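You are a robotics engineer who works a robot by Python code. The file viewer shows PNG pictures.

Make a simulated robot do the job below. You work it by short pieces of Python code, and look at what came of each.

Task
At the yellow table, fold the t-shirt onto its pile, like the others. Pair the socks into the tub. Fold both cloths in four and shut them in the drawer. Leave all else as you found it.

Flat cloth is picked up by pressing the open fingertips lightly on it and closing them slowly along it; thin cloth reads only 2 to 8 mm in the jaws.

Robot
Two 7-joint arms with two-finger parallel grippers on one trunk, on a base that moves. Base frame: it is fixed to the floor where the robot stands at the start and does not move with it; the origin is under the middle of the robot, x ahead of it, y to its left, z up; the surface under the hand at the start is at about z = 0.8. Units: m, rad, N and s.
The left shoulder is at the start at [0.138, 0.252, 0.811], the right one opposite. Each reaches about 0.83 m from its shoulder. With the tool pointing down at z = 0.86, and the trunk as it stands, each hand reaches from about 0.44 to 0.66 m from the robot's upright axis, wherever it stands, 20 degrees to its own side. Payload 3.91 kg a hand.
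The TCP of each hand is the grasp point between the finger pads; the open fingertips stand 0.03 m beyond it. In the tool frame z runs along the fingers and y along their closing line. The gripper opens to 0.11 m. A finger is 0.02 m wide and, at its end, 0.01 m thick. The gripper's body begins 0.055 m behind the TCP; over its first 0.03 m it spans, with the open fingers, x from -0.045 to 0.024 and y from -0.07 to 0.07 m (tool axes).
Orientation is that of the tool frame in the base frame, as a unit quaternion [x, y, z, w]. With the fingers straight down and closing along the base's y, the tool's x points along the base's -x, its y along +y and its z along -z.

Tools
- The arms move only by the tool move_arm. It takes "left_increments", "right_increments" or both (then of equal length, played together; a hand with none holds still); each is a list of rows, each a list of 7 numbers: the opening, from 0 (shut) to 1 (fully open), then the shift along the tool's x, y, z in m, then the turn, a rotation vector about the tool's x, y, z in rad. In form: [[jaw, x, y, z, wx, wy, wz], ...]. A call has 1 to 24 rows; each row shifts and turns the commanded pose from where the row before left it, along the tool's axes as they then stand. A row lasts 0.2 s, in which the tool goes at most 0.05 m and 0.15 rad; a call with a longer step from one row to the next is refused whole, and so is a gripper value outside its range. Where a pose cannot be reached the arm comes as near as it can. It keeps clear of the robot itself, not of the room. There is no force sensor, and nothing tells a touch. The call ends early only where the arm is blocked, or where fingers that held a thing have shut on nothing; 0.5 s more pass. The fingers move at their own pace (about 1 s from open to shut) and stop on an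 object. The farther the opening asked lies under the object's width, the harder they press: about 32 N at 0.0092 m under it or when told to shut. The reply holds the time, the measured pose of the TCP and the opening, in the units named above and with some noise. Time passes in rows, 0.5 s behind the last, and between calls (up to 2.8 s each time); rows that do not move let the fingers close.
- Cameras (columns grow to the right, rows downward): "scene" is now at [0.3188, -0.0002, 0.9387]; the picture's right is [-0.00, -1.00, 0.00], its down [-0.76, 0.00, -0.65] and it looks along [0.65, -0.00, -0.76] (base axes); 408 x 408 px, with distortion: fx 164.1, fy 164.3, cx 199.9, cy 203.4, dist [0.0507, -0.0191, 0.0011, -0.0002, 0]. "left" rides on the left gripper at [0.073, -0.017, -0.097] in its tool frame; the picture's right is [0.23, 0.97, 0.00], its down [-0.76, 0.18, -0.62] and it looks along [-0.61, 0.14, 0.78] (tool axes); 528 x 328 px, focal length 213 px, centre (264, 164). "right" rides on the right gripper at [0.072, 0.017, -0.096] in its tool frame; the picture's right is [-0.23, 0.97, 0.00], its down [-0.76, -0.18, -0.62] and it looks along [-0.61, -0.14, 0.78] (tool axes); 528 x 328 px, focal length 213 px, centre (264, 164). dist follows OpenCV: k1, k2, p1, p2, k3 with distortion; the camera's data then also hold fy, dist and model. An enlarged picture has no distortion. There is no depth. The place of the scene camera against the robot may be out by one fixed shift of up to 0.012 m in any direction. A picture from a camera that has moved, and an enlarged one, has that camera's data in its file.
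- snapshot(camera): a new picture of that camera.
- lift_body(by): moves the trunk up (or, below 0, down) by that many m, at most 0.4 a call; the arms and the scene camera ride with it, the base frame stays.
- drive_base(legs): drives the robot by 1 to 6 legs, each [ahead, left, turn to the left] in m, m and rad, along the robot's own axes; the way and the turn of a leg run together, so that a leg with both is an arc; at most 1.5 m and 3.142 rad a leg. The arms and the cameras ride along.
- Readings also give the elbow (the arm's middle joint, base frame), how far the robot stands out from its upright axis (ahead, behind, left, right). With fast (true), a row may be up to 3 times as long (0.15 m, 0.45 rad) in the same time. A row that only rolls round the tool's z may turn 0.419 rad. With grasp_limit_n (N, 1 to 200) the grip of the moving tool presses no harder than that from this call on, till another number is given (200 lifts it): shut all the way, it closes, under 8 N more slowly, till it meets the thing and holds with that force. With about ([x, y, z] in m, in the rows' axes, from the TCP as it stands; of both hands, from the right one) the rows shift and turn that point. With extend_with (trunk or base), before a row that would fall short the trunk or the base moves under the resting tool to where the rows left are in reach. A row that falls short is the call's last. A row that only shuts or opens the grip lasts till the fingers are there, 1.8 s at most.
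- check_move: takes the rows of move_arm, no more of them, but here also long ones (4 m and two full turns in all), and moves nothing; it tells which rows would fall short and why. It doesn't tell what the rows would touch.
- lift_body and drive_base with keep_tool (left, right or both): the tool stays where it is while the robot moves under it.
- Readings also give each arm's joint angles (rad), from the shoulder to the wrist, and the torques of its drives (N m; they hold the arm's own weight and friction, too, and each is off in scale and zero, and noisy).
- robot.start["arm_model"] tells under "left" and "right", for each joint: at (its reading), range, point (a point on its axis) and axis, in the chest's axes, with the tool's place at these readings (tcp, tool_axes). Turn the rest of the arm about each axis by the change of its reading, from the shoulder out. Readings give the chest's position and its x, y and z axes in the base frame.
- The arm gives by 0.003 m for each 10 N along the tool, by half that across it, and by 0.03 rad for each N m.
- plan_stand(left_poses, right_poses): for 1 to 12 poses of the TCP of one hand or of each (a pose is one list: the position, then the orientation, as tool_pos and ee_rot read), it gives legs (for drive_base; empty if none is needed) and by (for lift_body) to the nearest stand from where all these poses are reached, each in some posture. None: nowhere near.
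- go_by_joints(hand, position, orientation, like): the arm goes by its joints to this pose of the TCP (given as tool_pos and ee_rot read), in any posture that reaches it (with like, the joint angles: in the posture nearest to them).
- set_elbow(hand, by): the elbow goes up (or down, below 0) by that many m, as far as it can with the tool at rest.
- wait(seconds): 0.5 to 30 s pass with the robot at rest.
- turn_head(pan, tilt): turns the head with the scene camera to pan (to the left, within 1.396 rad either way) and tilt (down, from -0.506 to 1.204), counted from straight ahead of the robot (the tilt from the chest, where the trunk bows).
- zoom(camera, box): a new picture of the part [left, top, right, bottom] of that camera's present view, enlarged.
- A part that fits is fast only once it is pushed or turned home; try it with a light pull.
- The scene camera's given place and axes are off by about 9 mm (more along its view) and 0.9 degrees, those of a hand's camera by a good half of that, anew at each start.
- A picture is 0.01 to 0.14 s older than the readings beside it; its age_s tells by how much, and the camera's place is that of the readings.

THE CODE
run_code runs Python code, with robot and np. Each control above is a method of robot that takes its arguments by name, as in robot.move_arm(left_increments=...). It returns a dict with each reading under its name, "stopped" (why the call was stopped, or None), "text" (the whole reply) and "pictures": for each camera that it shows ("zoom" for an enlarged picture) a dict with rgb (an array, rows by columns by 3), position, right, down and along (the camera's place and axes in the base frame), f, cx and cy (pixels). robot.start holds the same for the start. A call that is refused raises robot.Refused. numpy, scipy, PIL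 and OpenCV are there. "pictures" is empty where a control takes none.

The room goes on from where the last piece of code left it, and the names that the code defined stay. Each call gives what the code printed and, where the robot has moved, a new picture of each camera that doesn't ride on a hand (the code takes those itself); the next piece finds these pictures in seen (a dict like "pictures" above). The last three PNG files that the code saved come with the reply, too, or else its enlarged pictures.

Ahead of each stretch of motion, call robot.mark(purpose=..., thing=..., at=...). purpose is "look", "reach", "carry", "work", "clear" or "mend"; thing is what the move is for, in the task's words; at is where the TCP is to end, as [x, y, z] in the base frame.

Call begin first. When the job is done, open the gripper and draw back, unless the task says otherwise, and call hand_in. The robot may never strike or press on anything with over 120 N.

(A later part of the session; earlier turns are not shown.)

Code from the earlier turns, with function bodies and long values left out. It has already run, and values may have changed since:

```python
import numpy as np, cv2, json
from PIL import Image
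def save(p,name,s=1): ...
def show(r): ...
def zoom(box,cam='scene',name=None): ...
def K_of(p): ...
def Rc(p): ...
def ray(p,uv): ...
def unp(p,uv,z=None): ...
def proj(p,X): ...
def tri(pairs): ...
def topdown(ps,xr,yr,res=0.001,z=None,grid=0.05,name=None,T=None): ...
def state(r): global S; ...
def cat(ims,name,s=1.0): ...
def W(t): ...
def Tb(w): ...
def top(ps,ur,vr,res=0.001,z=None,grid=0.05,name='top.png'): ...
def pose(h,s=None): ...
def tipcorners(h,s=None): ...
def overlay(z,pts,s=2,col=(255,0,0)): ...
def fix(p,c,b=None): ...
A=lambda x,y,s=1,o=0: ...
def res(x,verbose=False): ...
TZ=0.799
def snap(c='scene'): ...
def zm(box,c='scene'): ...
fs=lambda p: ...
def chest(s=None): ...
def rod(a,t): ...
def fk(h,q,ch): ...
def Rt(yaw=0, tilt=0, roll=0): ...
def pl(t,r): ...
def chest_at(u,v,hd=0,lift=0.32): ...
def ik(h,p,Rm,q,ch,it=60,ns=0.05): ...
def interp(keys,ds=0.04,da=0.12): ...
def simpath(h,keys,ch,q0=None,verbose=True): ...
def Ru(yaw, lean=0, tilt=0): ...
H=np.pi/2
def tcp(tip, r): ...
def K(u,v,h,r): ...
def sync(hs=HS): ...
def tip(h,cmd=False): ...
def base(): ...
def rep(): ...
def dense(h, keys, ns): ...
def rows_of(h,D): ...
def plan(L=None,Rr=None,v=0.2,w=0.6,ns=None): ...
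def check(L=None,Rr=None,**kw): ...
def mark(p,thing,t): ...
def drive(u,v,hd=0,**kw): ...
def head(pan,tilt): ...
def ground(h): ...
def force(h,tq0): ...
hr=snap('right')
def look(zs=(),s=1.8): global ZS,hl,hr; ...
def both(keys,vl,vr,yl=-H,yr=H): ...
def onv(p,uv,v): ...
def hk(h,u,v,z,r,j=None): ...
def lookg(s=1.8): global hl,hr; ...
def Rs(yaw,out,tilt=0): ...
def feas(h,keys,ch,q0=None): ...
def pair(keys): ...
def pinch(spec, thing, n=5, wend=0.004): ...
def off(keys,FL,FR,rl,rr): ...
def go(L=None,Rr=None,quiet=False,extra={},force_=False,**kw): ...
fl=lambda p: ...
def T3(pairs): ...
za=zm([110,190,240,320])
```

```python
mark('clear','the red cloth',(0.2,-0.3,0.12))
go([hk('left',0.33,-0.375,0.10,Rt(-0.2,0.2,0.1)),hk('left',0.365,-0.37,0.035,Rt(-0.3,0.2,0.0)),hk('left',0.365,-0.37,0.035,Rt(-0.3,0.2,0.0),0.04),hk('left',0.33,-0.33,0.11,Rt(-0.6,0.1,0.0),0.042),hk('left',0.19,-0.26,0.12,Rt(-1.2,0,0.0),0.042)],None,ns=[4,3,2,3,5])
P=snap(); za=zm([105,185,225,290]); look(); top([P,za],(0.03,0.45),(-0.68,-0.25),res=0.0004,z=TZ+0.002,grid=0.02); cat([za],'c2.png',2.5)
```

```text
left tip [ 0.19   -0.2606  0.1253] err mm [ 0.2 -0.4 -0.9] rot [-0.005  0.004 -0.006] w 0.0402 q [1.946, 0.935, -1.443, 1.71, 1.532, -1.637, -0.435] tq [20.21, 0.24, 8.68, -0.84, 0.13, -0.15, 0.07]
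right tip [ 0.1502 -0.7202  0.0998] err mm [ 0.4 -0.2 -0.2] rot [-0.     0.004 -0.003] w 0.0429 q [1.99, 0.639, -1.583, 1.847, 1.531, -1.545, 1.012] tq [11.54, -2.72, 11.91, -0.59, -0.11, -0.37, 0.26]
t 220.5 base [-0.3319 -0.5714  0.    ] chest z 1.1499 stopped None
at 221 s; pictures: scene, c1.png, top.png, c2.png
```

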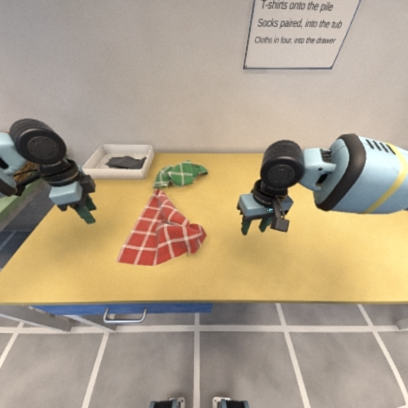

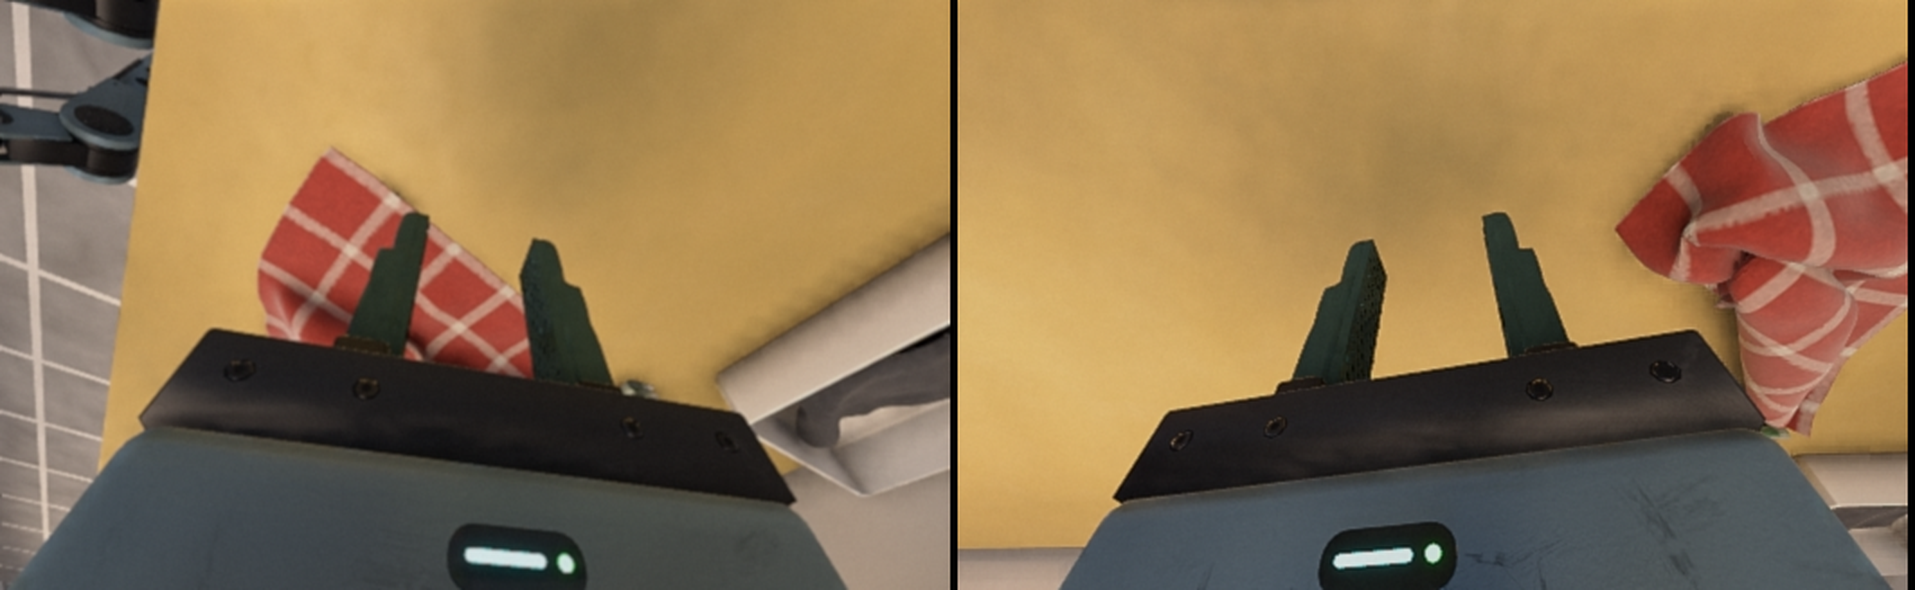

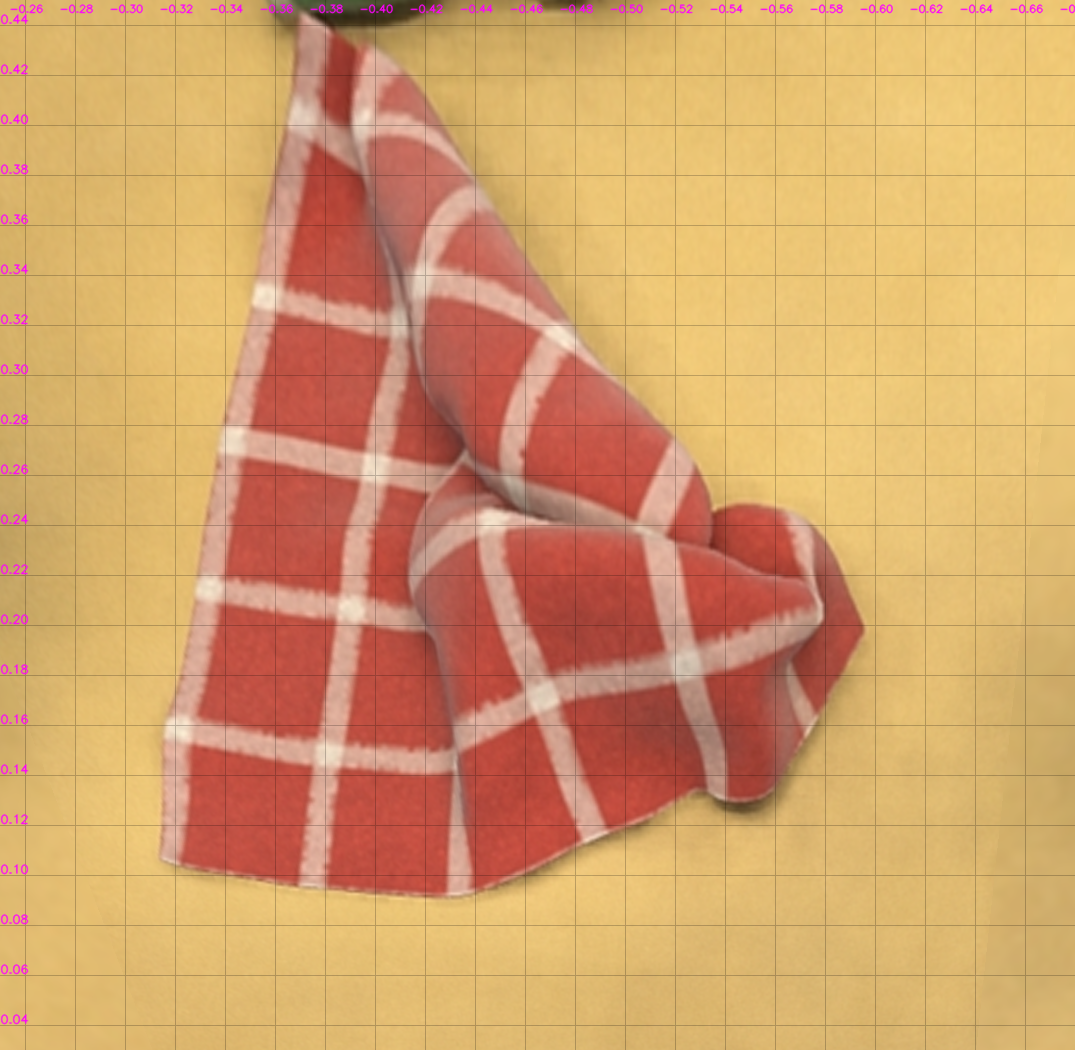

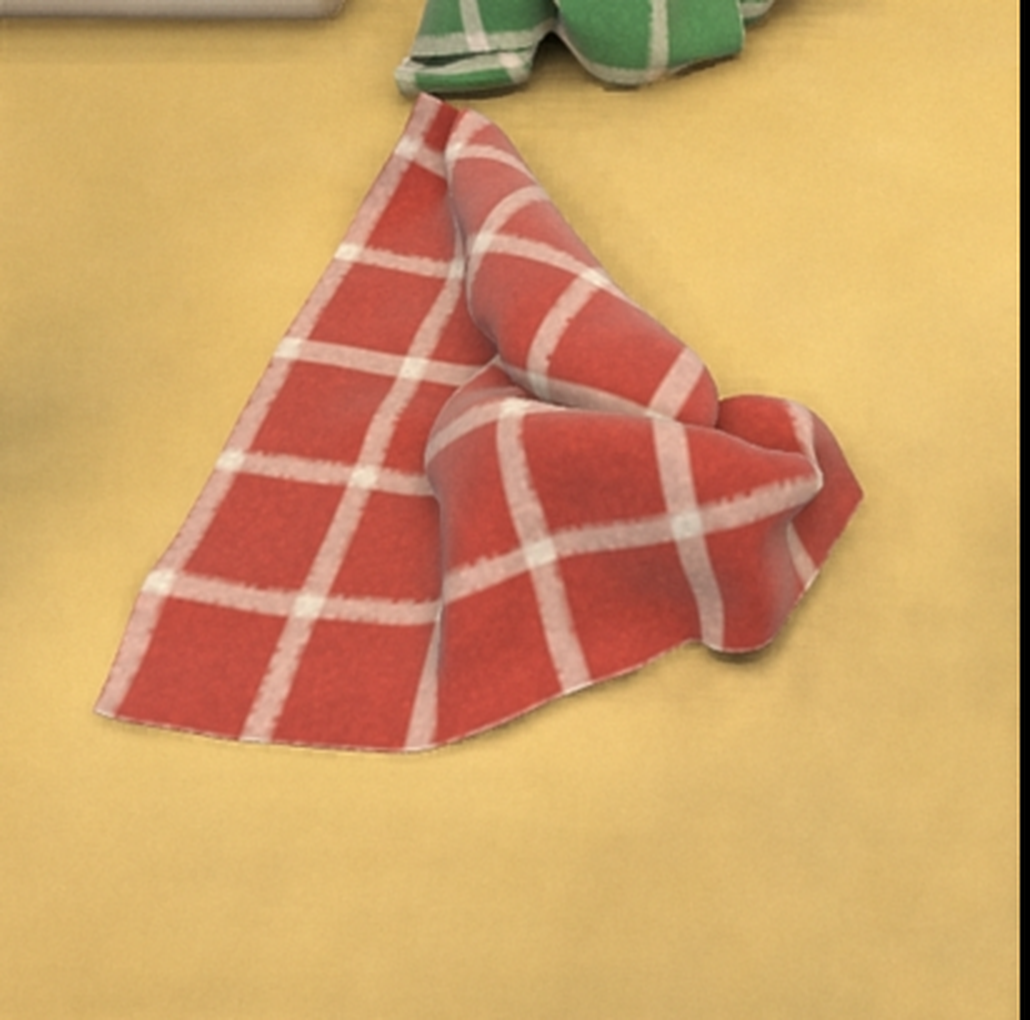

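```python
zr_=zm([340,40,480,180],'right'); cat([zr_,zm([180,210,220,260])],'c1.png',2)
T3([(za,np.array((820,478))/2.5),(hr,np.array((1688-958,232))/1.8)])
T3([(za,np.array((863,493))/2.5),(hr,np.array((1616-958,230))/1.8)])
T3([(za,np.array((810,585))/2.5),(hr,np.array((1671-958,170))/1.8)])
T3([(za,np.array((797,402))/2.5),(hr,np.array((1680-958,278))/1.8)])
```

```text
[ 0.1781 -0.5775  0.0442] [array([0. , 0.1]), array([-0. ,  0.1])]
[ 0.1998 -0.5961  0.0003] [array([ 0. , -0.1]), array([-0. , -0.1])]
[ 0.1573 -0.5739  0.0022] [array([-0.1, -0.5]), array([-0.1, -0.4])]
[ 0.2129 -0.5688  0.0427] [array([-0. ,  1.2]), array([-0. ,  1.1])]
at 221 s; pictures: c1.png
```

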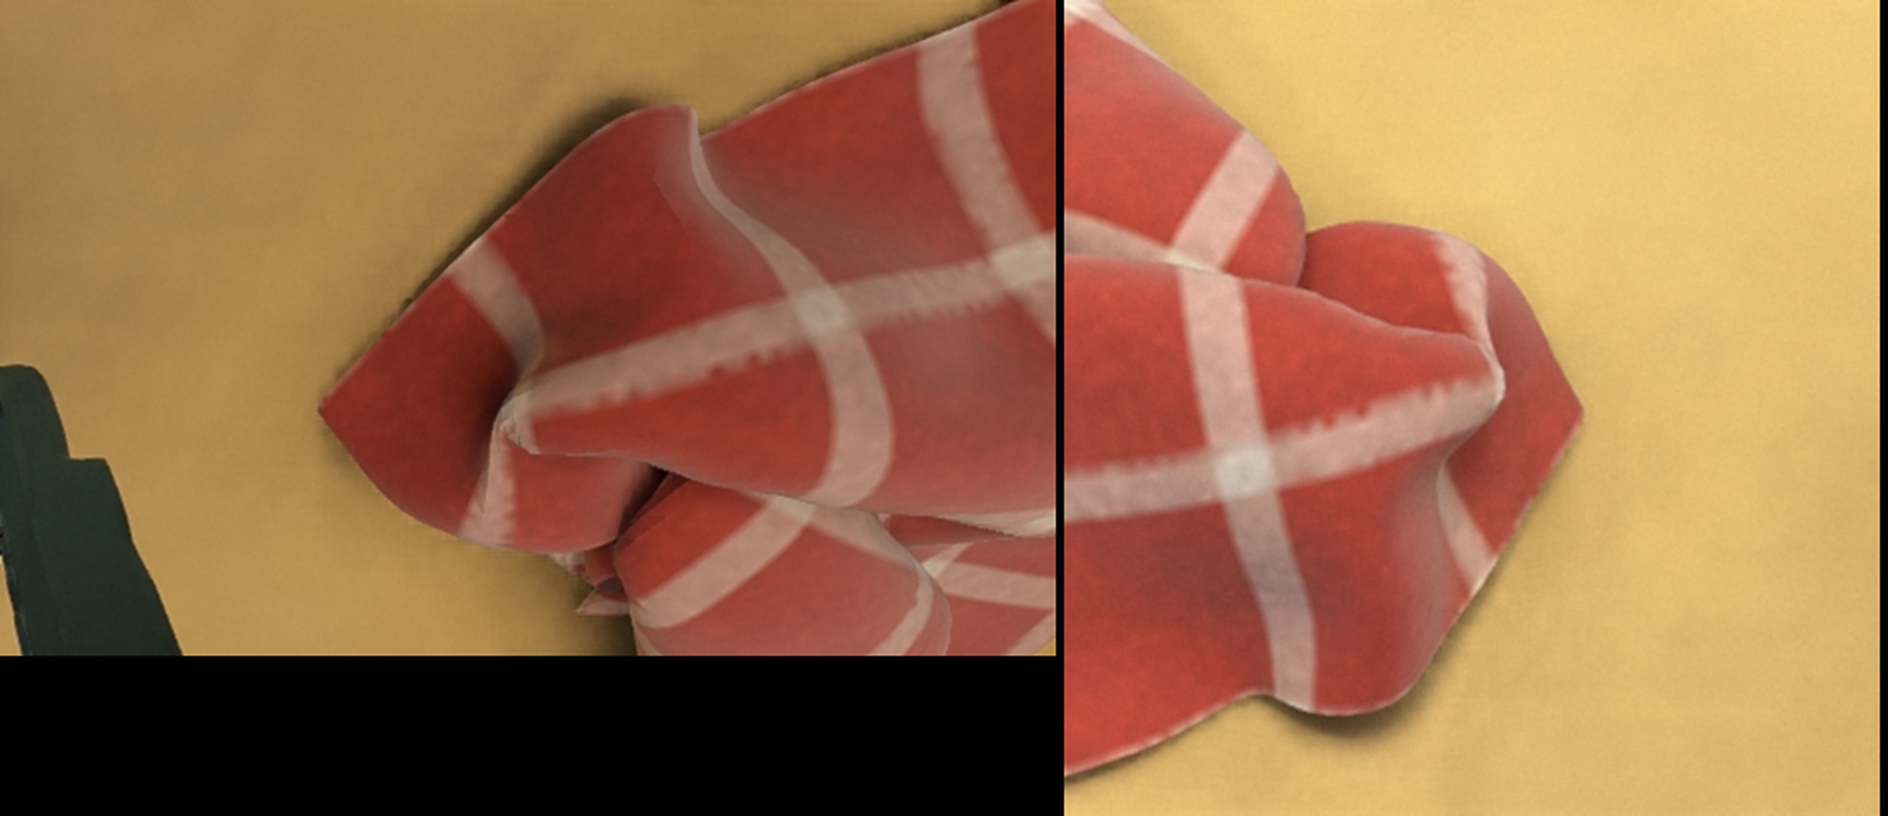

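```python
YL=-H-0.13; YR=-0.477
mark('reach','the red cloth: two corners',(0.136,-0.328,0.02))
go([hk('left',0.15,-0.31,0.07,Rt(YL+0.15),0.042),hk('left',0.136,-0.328,0.018,Rt(YL),0.042)],[hk('right',0.19,-0.61,0.10,Rt(YR+0.15),0.046),hk('right',0.1955,-0.581,0.055,Rt(YR),0.046)],quiet=True)
lookg(); Image.open('c1.png').save('c0.png')
ok=pinch({'left':(0.136,-0.328,-0.003,Rt(YL),0),'right':(0.1955,-0.581,-0.003,Rt(YR),0)},'the red cloth: two corners',n=3)
look()
```

```text
press {'left': np.float64(0.0024), 'right': np.float64(0.0063)}
left tip [ 0.137  -0.3279  0.0057] err mm [0.9 0.2 2.5] rot [-0.005 -0.004  0.002] w 0.0024 q [1.775, 0.876, -1.592, 1.894, 1.34, -1.41, -0.663] tq [16.5, 1.34, 6.88, 0.23, 0.06, -0.1, 0.05]
right tip [ 0.1978 -0.58    0.0029] err mm [2.2 0.7 5.9] rot [ 0.012 -0.002 -0.005] w 0.0075 q [1.841, 0.178, -1.653, 1.339, 1.414, -1.403, 1.663] tq [8.77, -2.56, 5.37, 0.18, 0.12, -0.9, 0.24]
t 231.4 base [-0.3319 -0.5714  0.    ] chest z 1.1486 stopped None
at 231 s; pictures: scene, c0.png, c1.png
```

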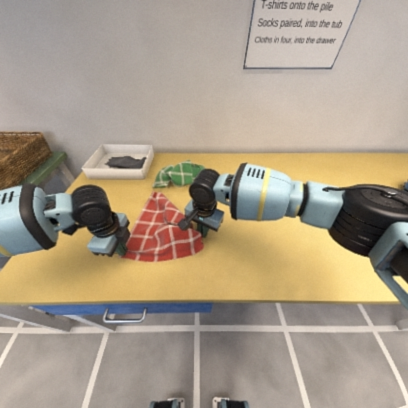

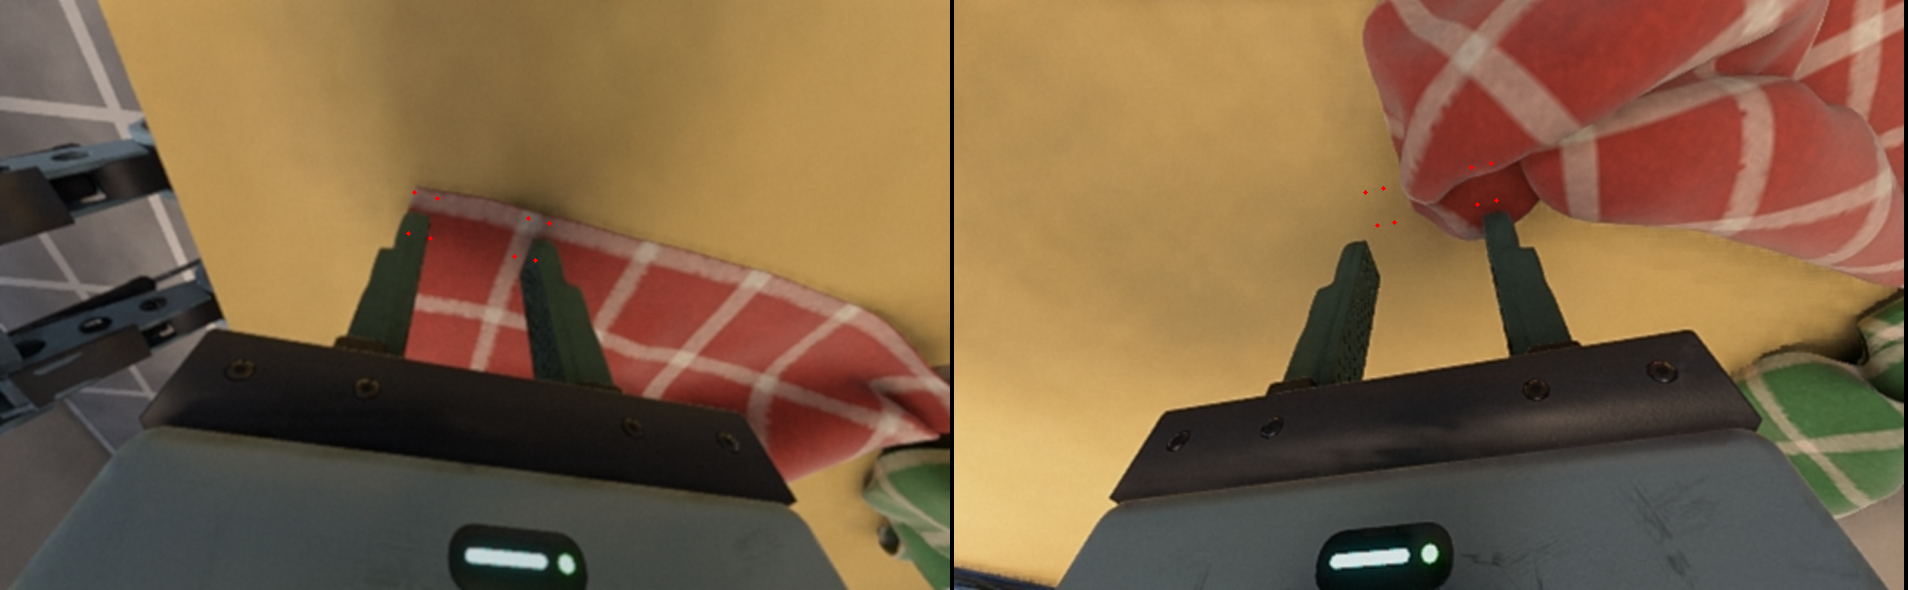

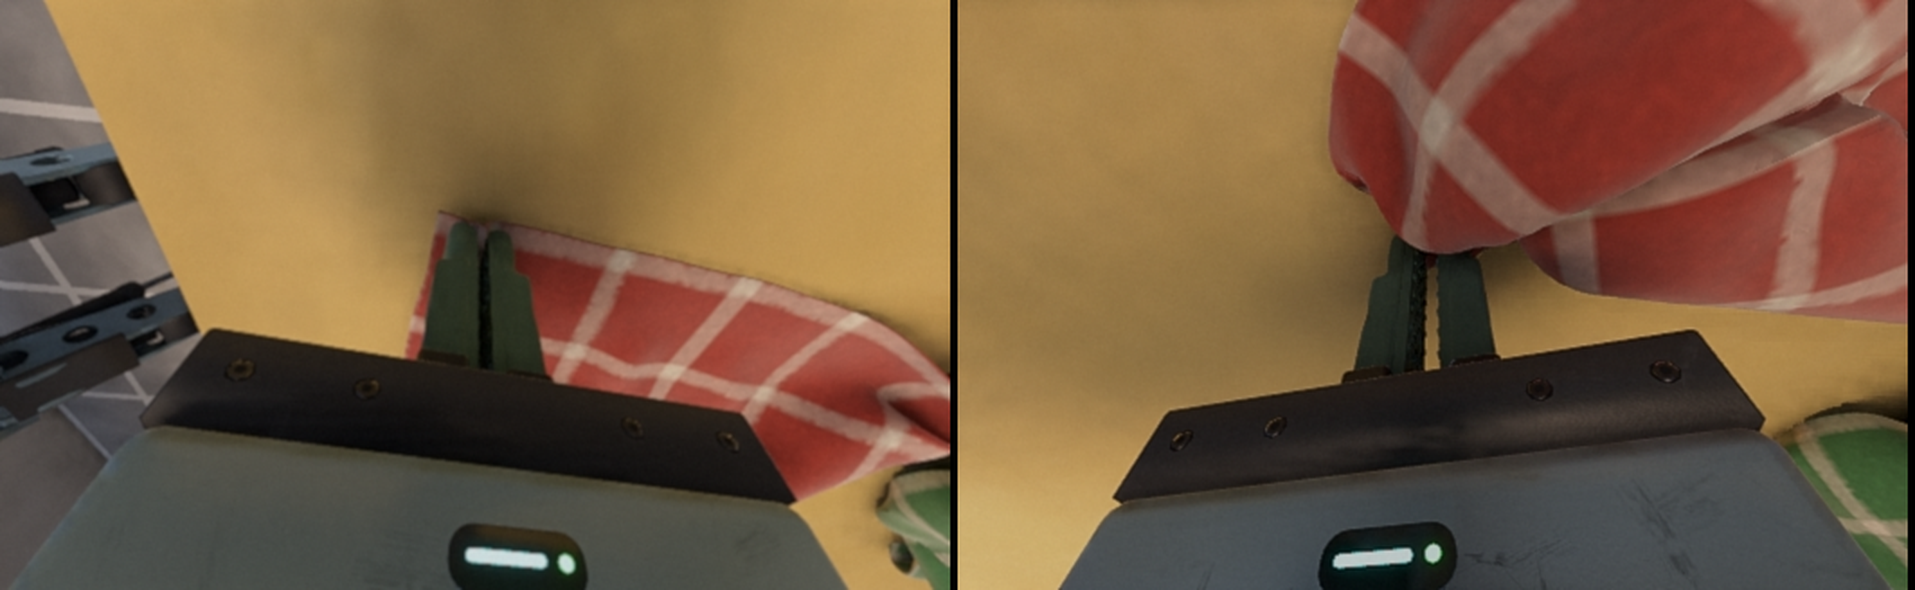

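```python
mark('work','spread the red cloth',(0.2,-0.42,0.3))
go([hk('left',0.14,-0.35,0.10,Ru(-H-0.08,0.1)),hk('left',0.19,-0.42,0.29,Ru(-H,0.3))],[hk('right',0.185,-0.62,0.10,Ru(-0.9,0.1)),hk('right',0.19,-0.71,0.29,Ru(-H,0.3))],v=0.14)
look([[100,120,290,300]])
```

```text
left tip [ 0.1906 -0.4191  0.2969] err mm [0.5 1.  0.6] rot [-0.002 -0.004 -0.002] w 0.0024 q [2.239, 0.614, -1.326, 1.82, 1.541, -1.77, -0.379] tq [20.47, -0.12, 8.43, -2.35, -0.16, 0.08, 0.07]
right tip [ 0.1909 -0.7124  0.2897] err mm [ 0.9 -2.4 -0.4] rot [-0.    -0.003 -0.002] w 0.0018 q [2.253, 0.599, -1.367, 1.819, 1.545, -1.742, 2.784] tq [10.72, -2.45, 11.81, -2.67, -0.47, -0.25, 0.24]
t 234.9 base [-0.3319 -0.5713  0.    ] chest z 1.149 stopped None
at 236 s; pictures: scene, c1.png, c2.png
```

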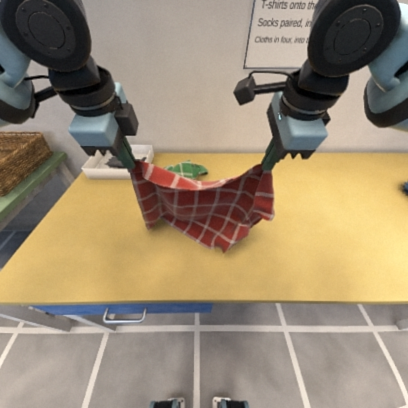

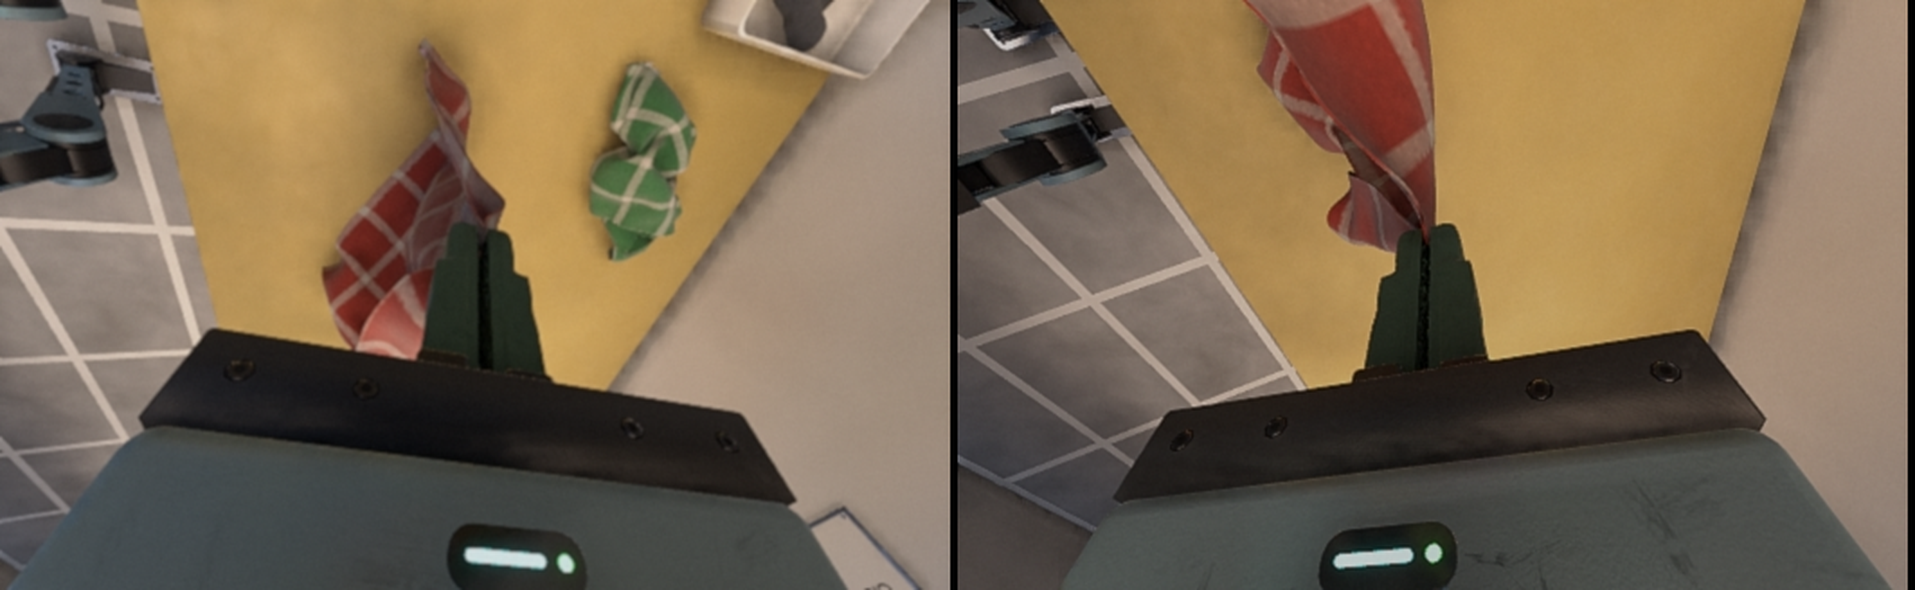

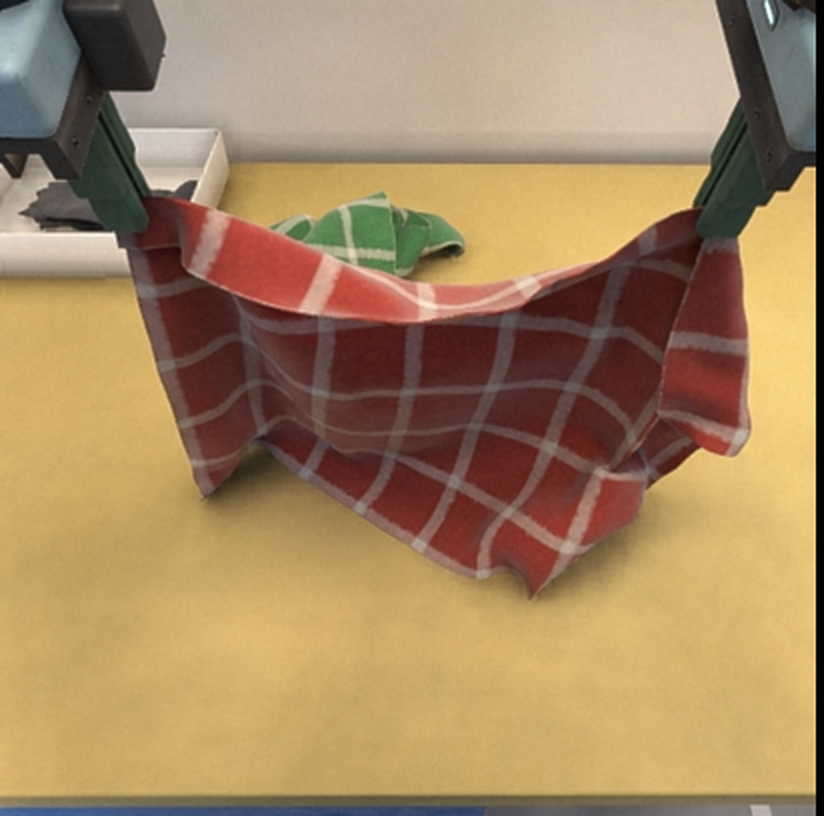

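```python
go([hk('left',0.27,-0.42,0.40,Ru(-H,0.6))],[hk('right',0.27,-0.738,0.40,Ru(-H,0.6))],v=0.14)
state(robot.wait(seconds=0.5))
look([[90,60,320,290]])
```

```text
left tip [ 0.2707 -0.4192  0.4061] err mm [ 0.7  0.9 -0.1] rot [-0.001  0.    -0.003] w 0.0024 q [2.391, 0.525, -1.318, 1.571, 1.363, -1.696, -0.567] tq [21.9, -0.33, 8.12, -2.57, -0.34, 0.21, 0.06]
right tip [ 0.2702 -0.7394  0.3988] err mm [ 0.2 -1.3 -1.2] rot [-0.001  0.002 -0.   ] w 0.0018 q [2.386, 0.578, -1.333, 1.607, 1.367, -1.679, 2.562] tq [11.35, -3.94, 10.36, -3.55, -0.76, -0.08, 0.28]
t 237.9 base [-0.3319 -0.5714  0.    ] chest z 1.1493 stopped None
at 240 s; pictures: scene, c1.png, c2.png
```

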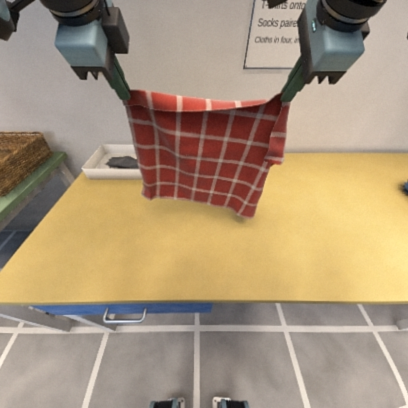

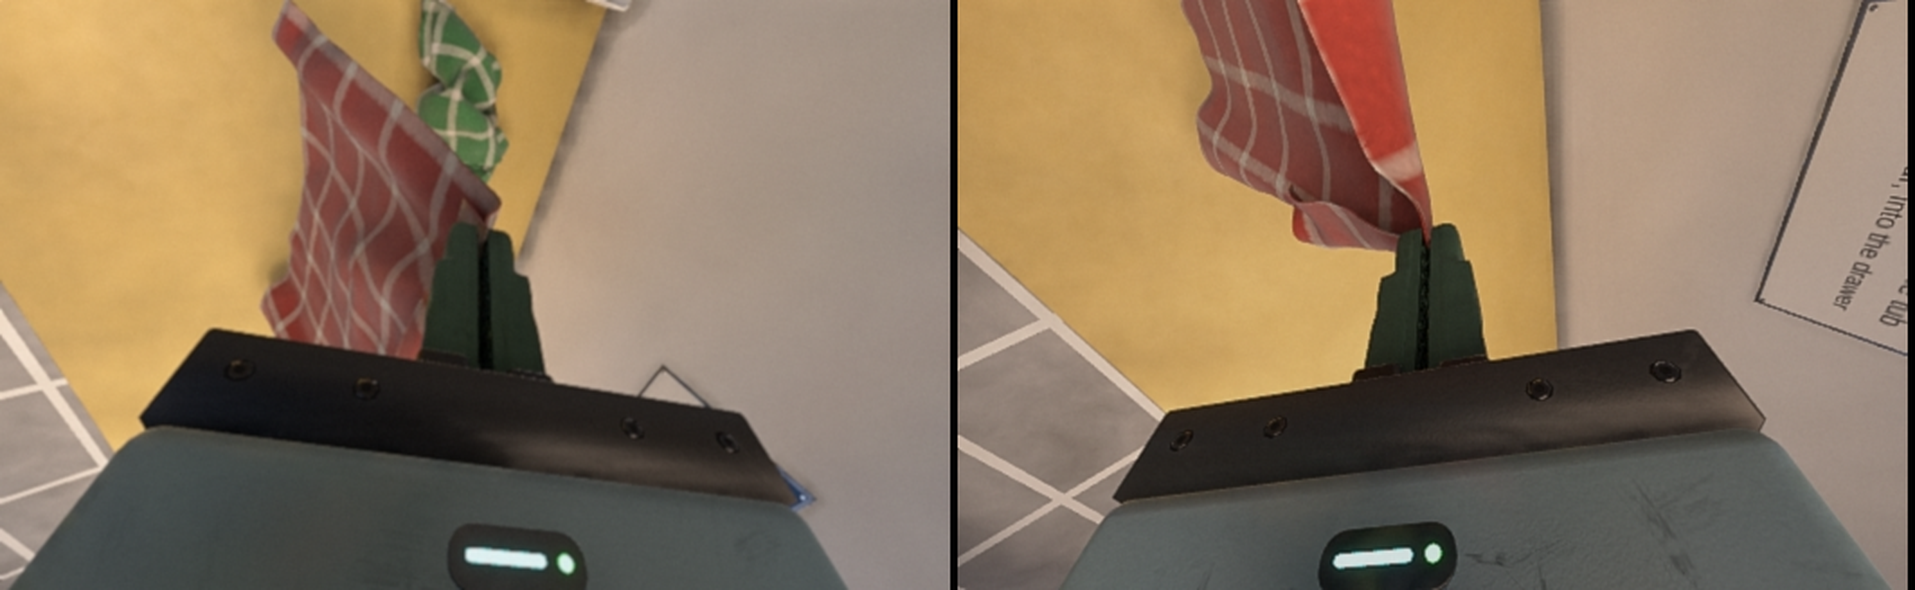

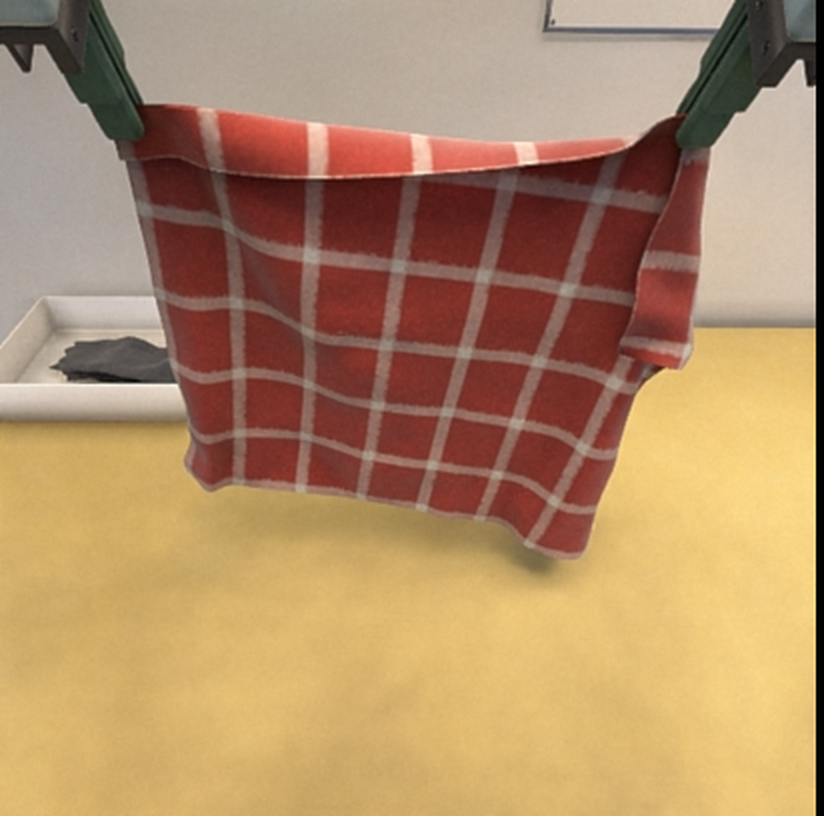

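```python
mark('work','spread the red cloth',(0.16,-1.05,0.01))
drive(-0.33,-0.93,0); print(tip('left'),tip('right'))
go([hk('left',0.25,-0.85,0.30,Ru(-H,0.35)),hk('left',0.16,-0.865,0.17,Ru(-H,0.1)),hk('left',0.16,-0.80,0.11,Ru(-H,0.0)),hk('left',0.16,-0.735,0.06,Ru(-H,0.0))],
   [hk('right',0.25,-1.168,0.30,Ru(-H,0.35)),hk('right',0.16,-1.183,0.16,Ru(-H,0.1)),hk('right',0.16,-1.115,0.075,Ru(-H,0.0)),hk('right',0.16,-1.045,0.015,Ru(-H,0.0))],v=0.14)
look([[110,170,330,300]])
```

```text
base [-0.3333 -0.9307  0.002 ] None
[ 0.2726 -0.7793  0.4065] [ 0.2735 -1.0995  0.3985]
left tip [ 0.1592 -0.7349  0.0666] err mm [-0.8  0.   0.4] rot [ 0.003 -0.     0.002] w 0.0024 q [1.866, 0.74, -1.52, 1.84, 1.436, -1.546, -0.473] tq [21.08, 0.23, 8.96, -0.29, 0.04, -0.17, 0.1]
right tip [ 0.1606 -1.0444  0.0151] err mm [0.5 0.7 0.1] rot [-0.002 -0.004  0.002] w 0.0018 q [1.812, 0.517, -1.599, 1.726, 1.354, -1.466, 2.798] tq [11.64, -1.8, 12.04, 1.54, -0.1, -0.33, 0.23]
t 247.9 base [-0.3333 -0.9305  0.002 ] chest z 1.1491 stopped None
at 248 s; pictures: scene, c1.png, c2.png
```

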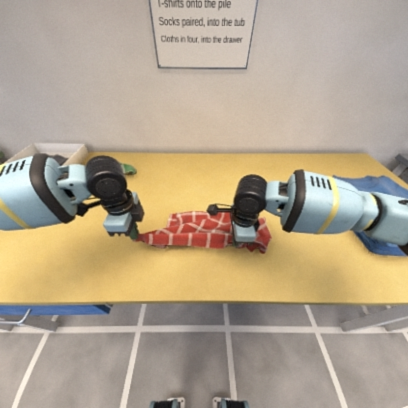

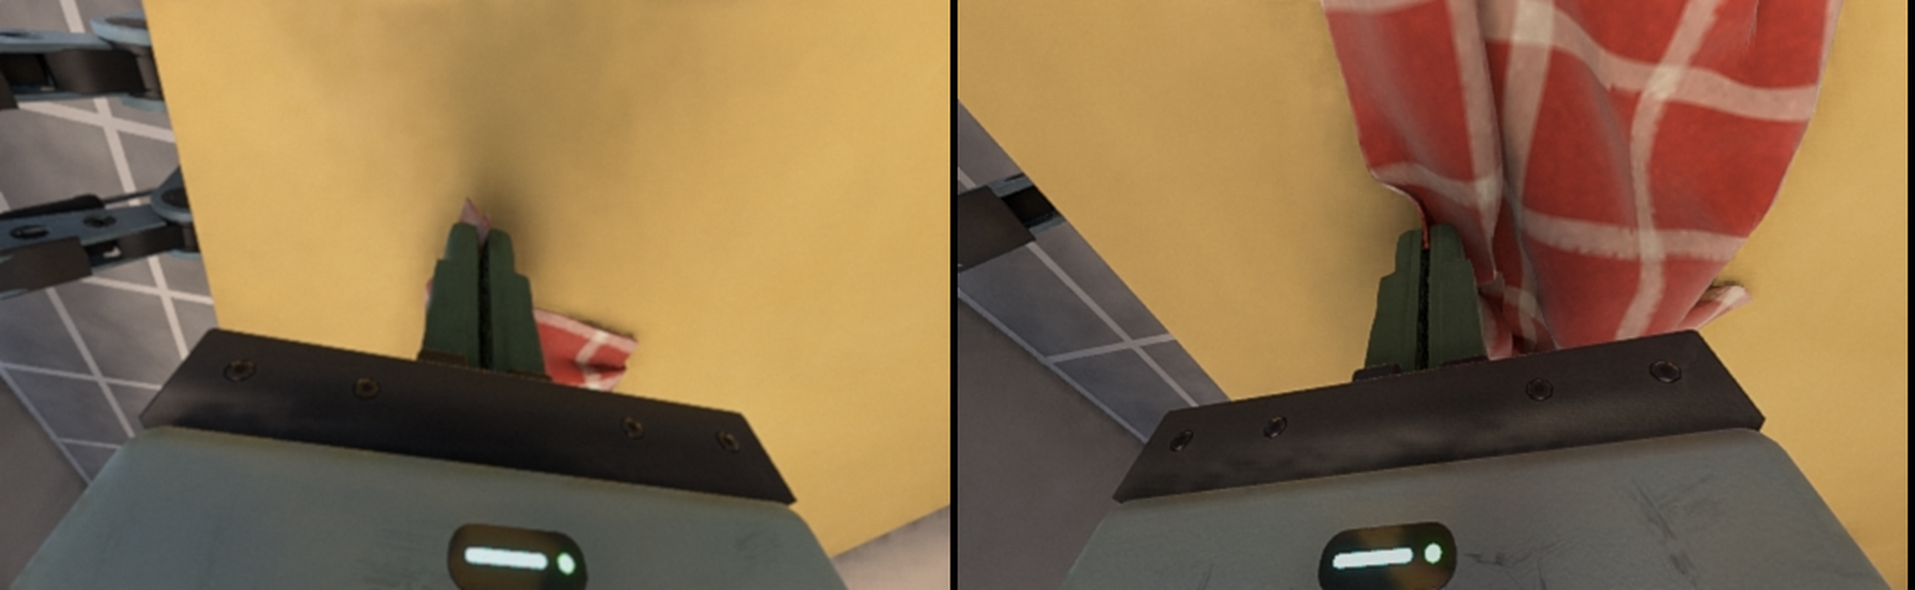

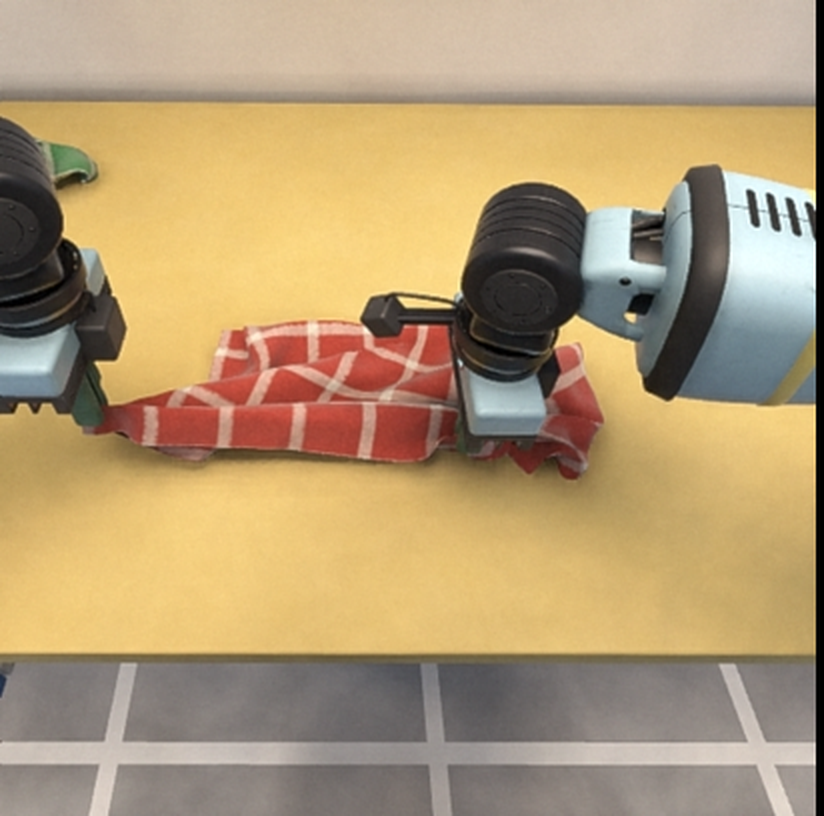

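```python
mark('reach','the red cloth: its true corner',(0.15,-1.17,0.12))
go(None,[hk('right',0.16,-1.045,0.017,Ru(-H,0.0),0.03),hk('right',0.16,-1.05,0.07,Rt(-1.3),0.035),hk('right',0.17,-1.17,0.14,Rt(-0.1),0.04)],ns=[2,3,9])
look([[225,195,305,275]]); cat([ZS[0],zm([180,0,420,150],'right')],'c2.png',2)
```

```text
left tip [ 0.1593 -0.7349  0.0658] err mm [-0.7  0.  -0.4] rot [ 0.003 -0.     0.005] w 0.0024 q [1.864, 0.74, -1.522, 1.838, 1.433, -1.545, -0.475] tq [20.87, 0.28, 8.91, -0.02, 0.03, -0.1, 0.11]
right tip [ 0.1699 -1.169   0.1402] err mm [-0.2  1.   0.2] rot [ 0.002 -0.002 -0.   ] w 0.0408 q [2.005, 0.84, -1.484, 1.833, 1.571, -1.639, 1.098] tq [10.38, -2.73, 11.88, -0.83, -0.21, -0.31, 0.21]
t 251.9 base [-0.3333 -0.9305  0.002 ] chest z 1.1499 stopped None
at 252 s; pictures: scene, c1.png, c2.png
```

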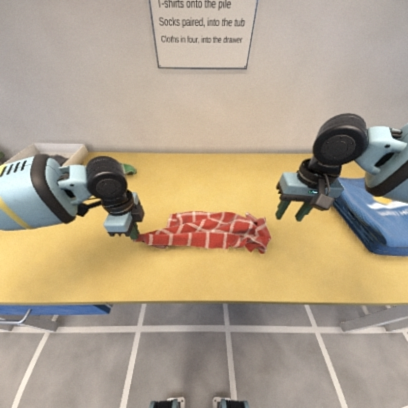

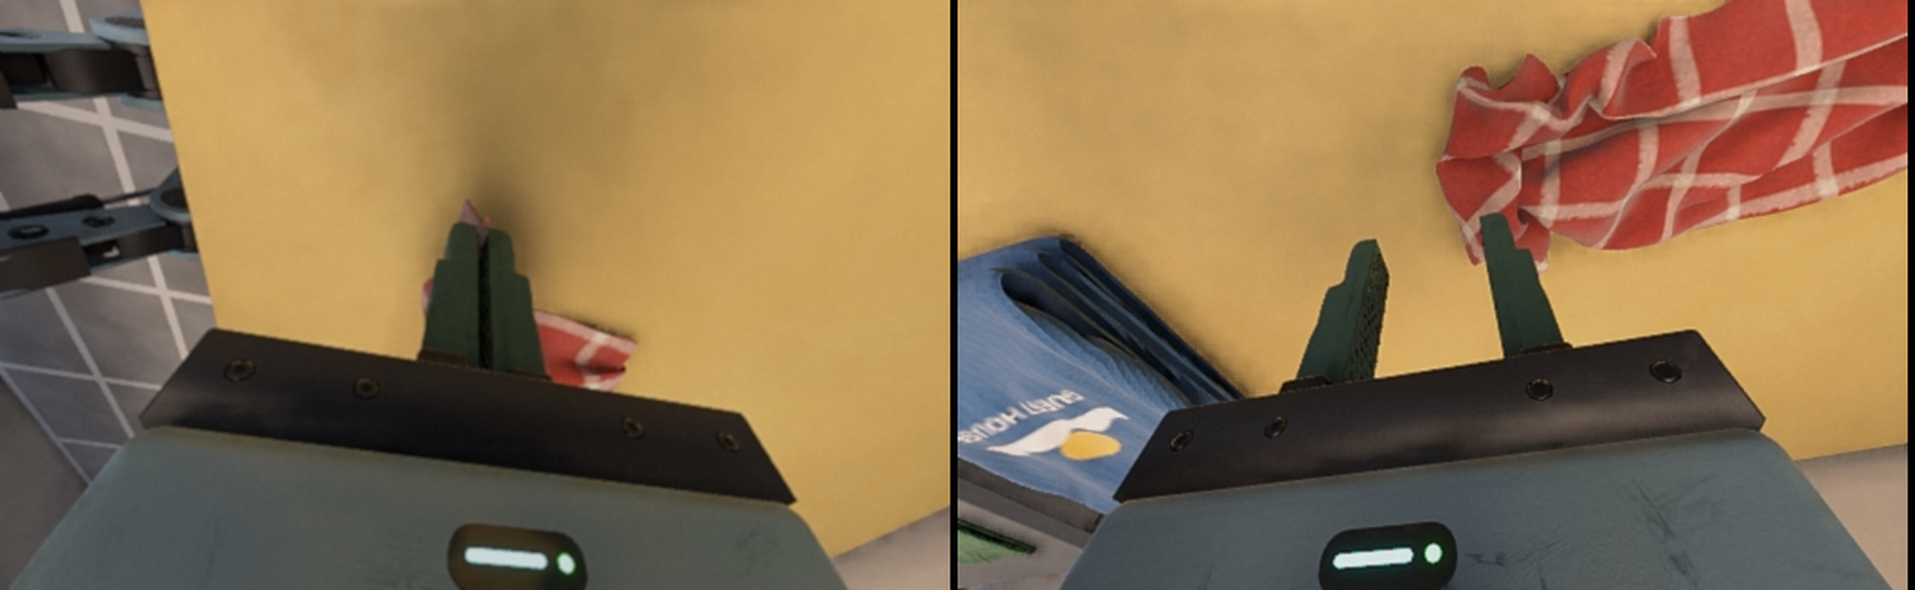

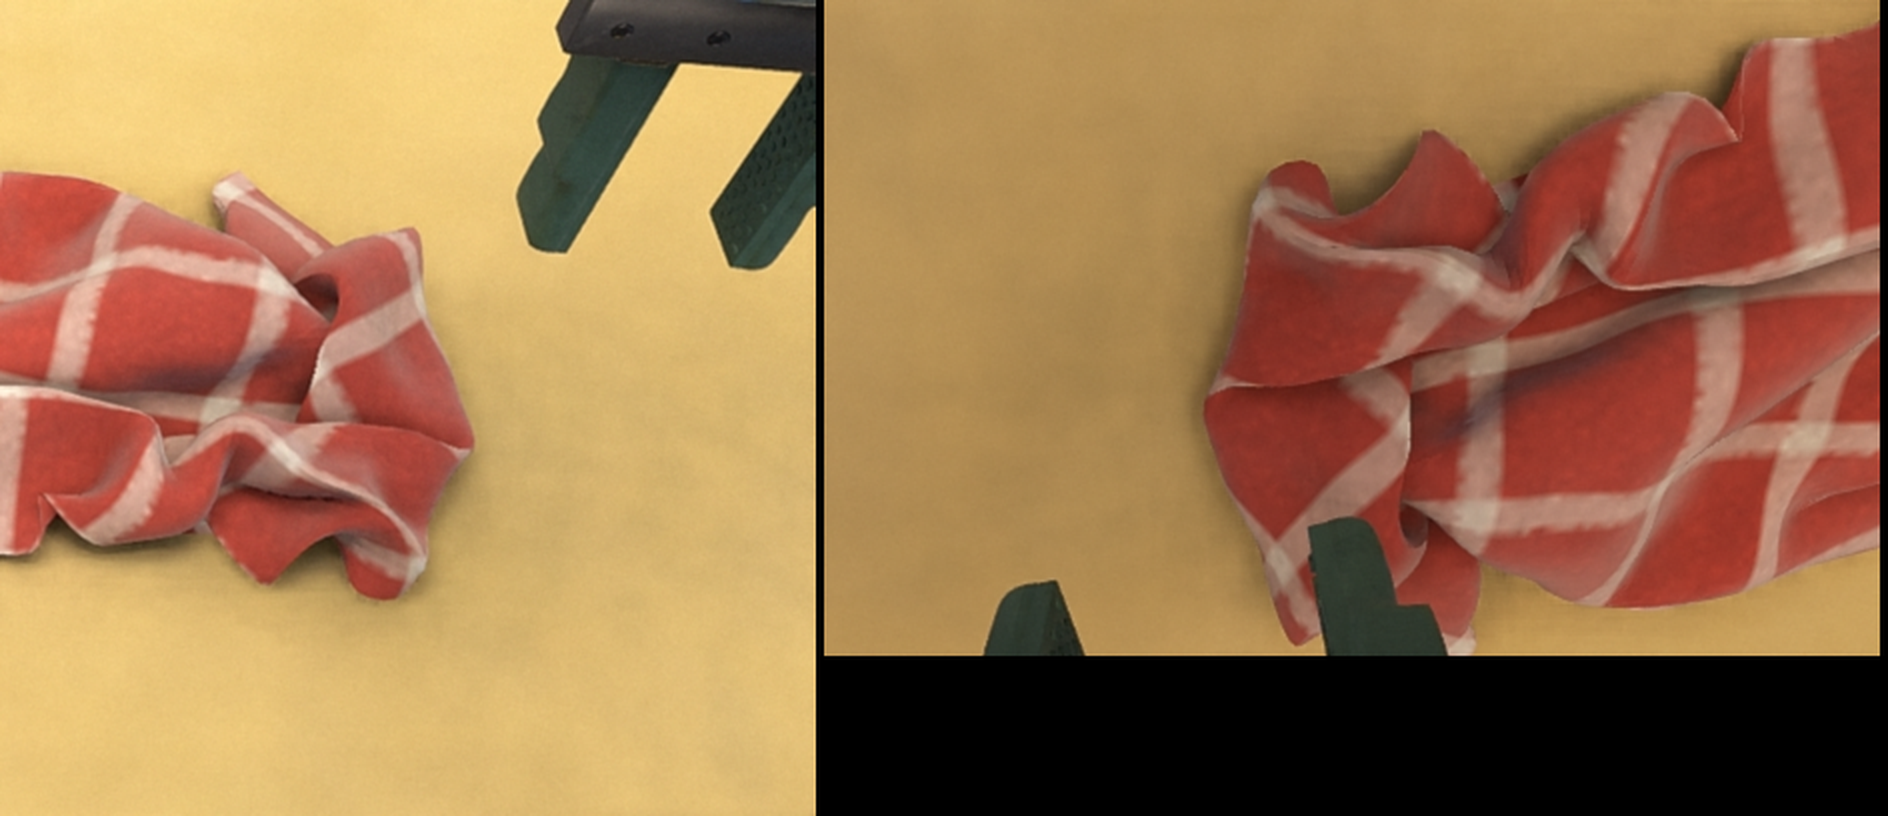

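```python
zs=ZS[0]; zh=zm([180,0,420,150],'right')
a=lambda x,y:np.array((x,y))/2; b_=lambda x,y:np.array((x-824,y))/2
T3([(zs,a(265,583)),(zh,b_(1428,130))])
T3([(zs,a(205,528)),(zh,b_(1505,190))])
T3([(zs,a(335,535)),(zh,b_(1345,212))])
T3([(zs,a(385,598)),(zh,b_(1300,162))])
T3([(zs,a(300,470)),(zh,b_(1465,285))])
cat([zm([243,232,273,260]),zm([270,10,340,80],'right')],'c1.png',2)
top([zs],(0.1,0.28),(-1.2,-1.0),res=0.0003,z=TZ+0.004,grid=0.02)
```

```text
[ 0.1385 -1.0955  0.0011] [array([0.6, 0.7]), array([0.8, 0.7])]
[ 0.1577 -1.0795  0.0022] [array([-0. , -0.1]), array([-0.1, -0.2])]
[ 0.1494 -1.1194  0.0093] [array([2.4, 2.9]), array([3.3, 2.8])]
[ 0.1324 -1.1292  0.0065] [array([-1.4, -1.6]), array([-1.9, -1.7])]
[ 0.1629 -1.101   0.0363] [array([-3.3, -5.9]), array([-5.2, -6.6])]
at 252 s; pictures: c1.png, top.png
```

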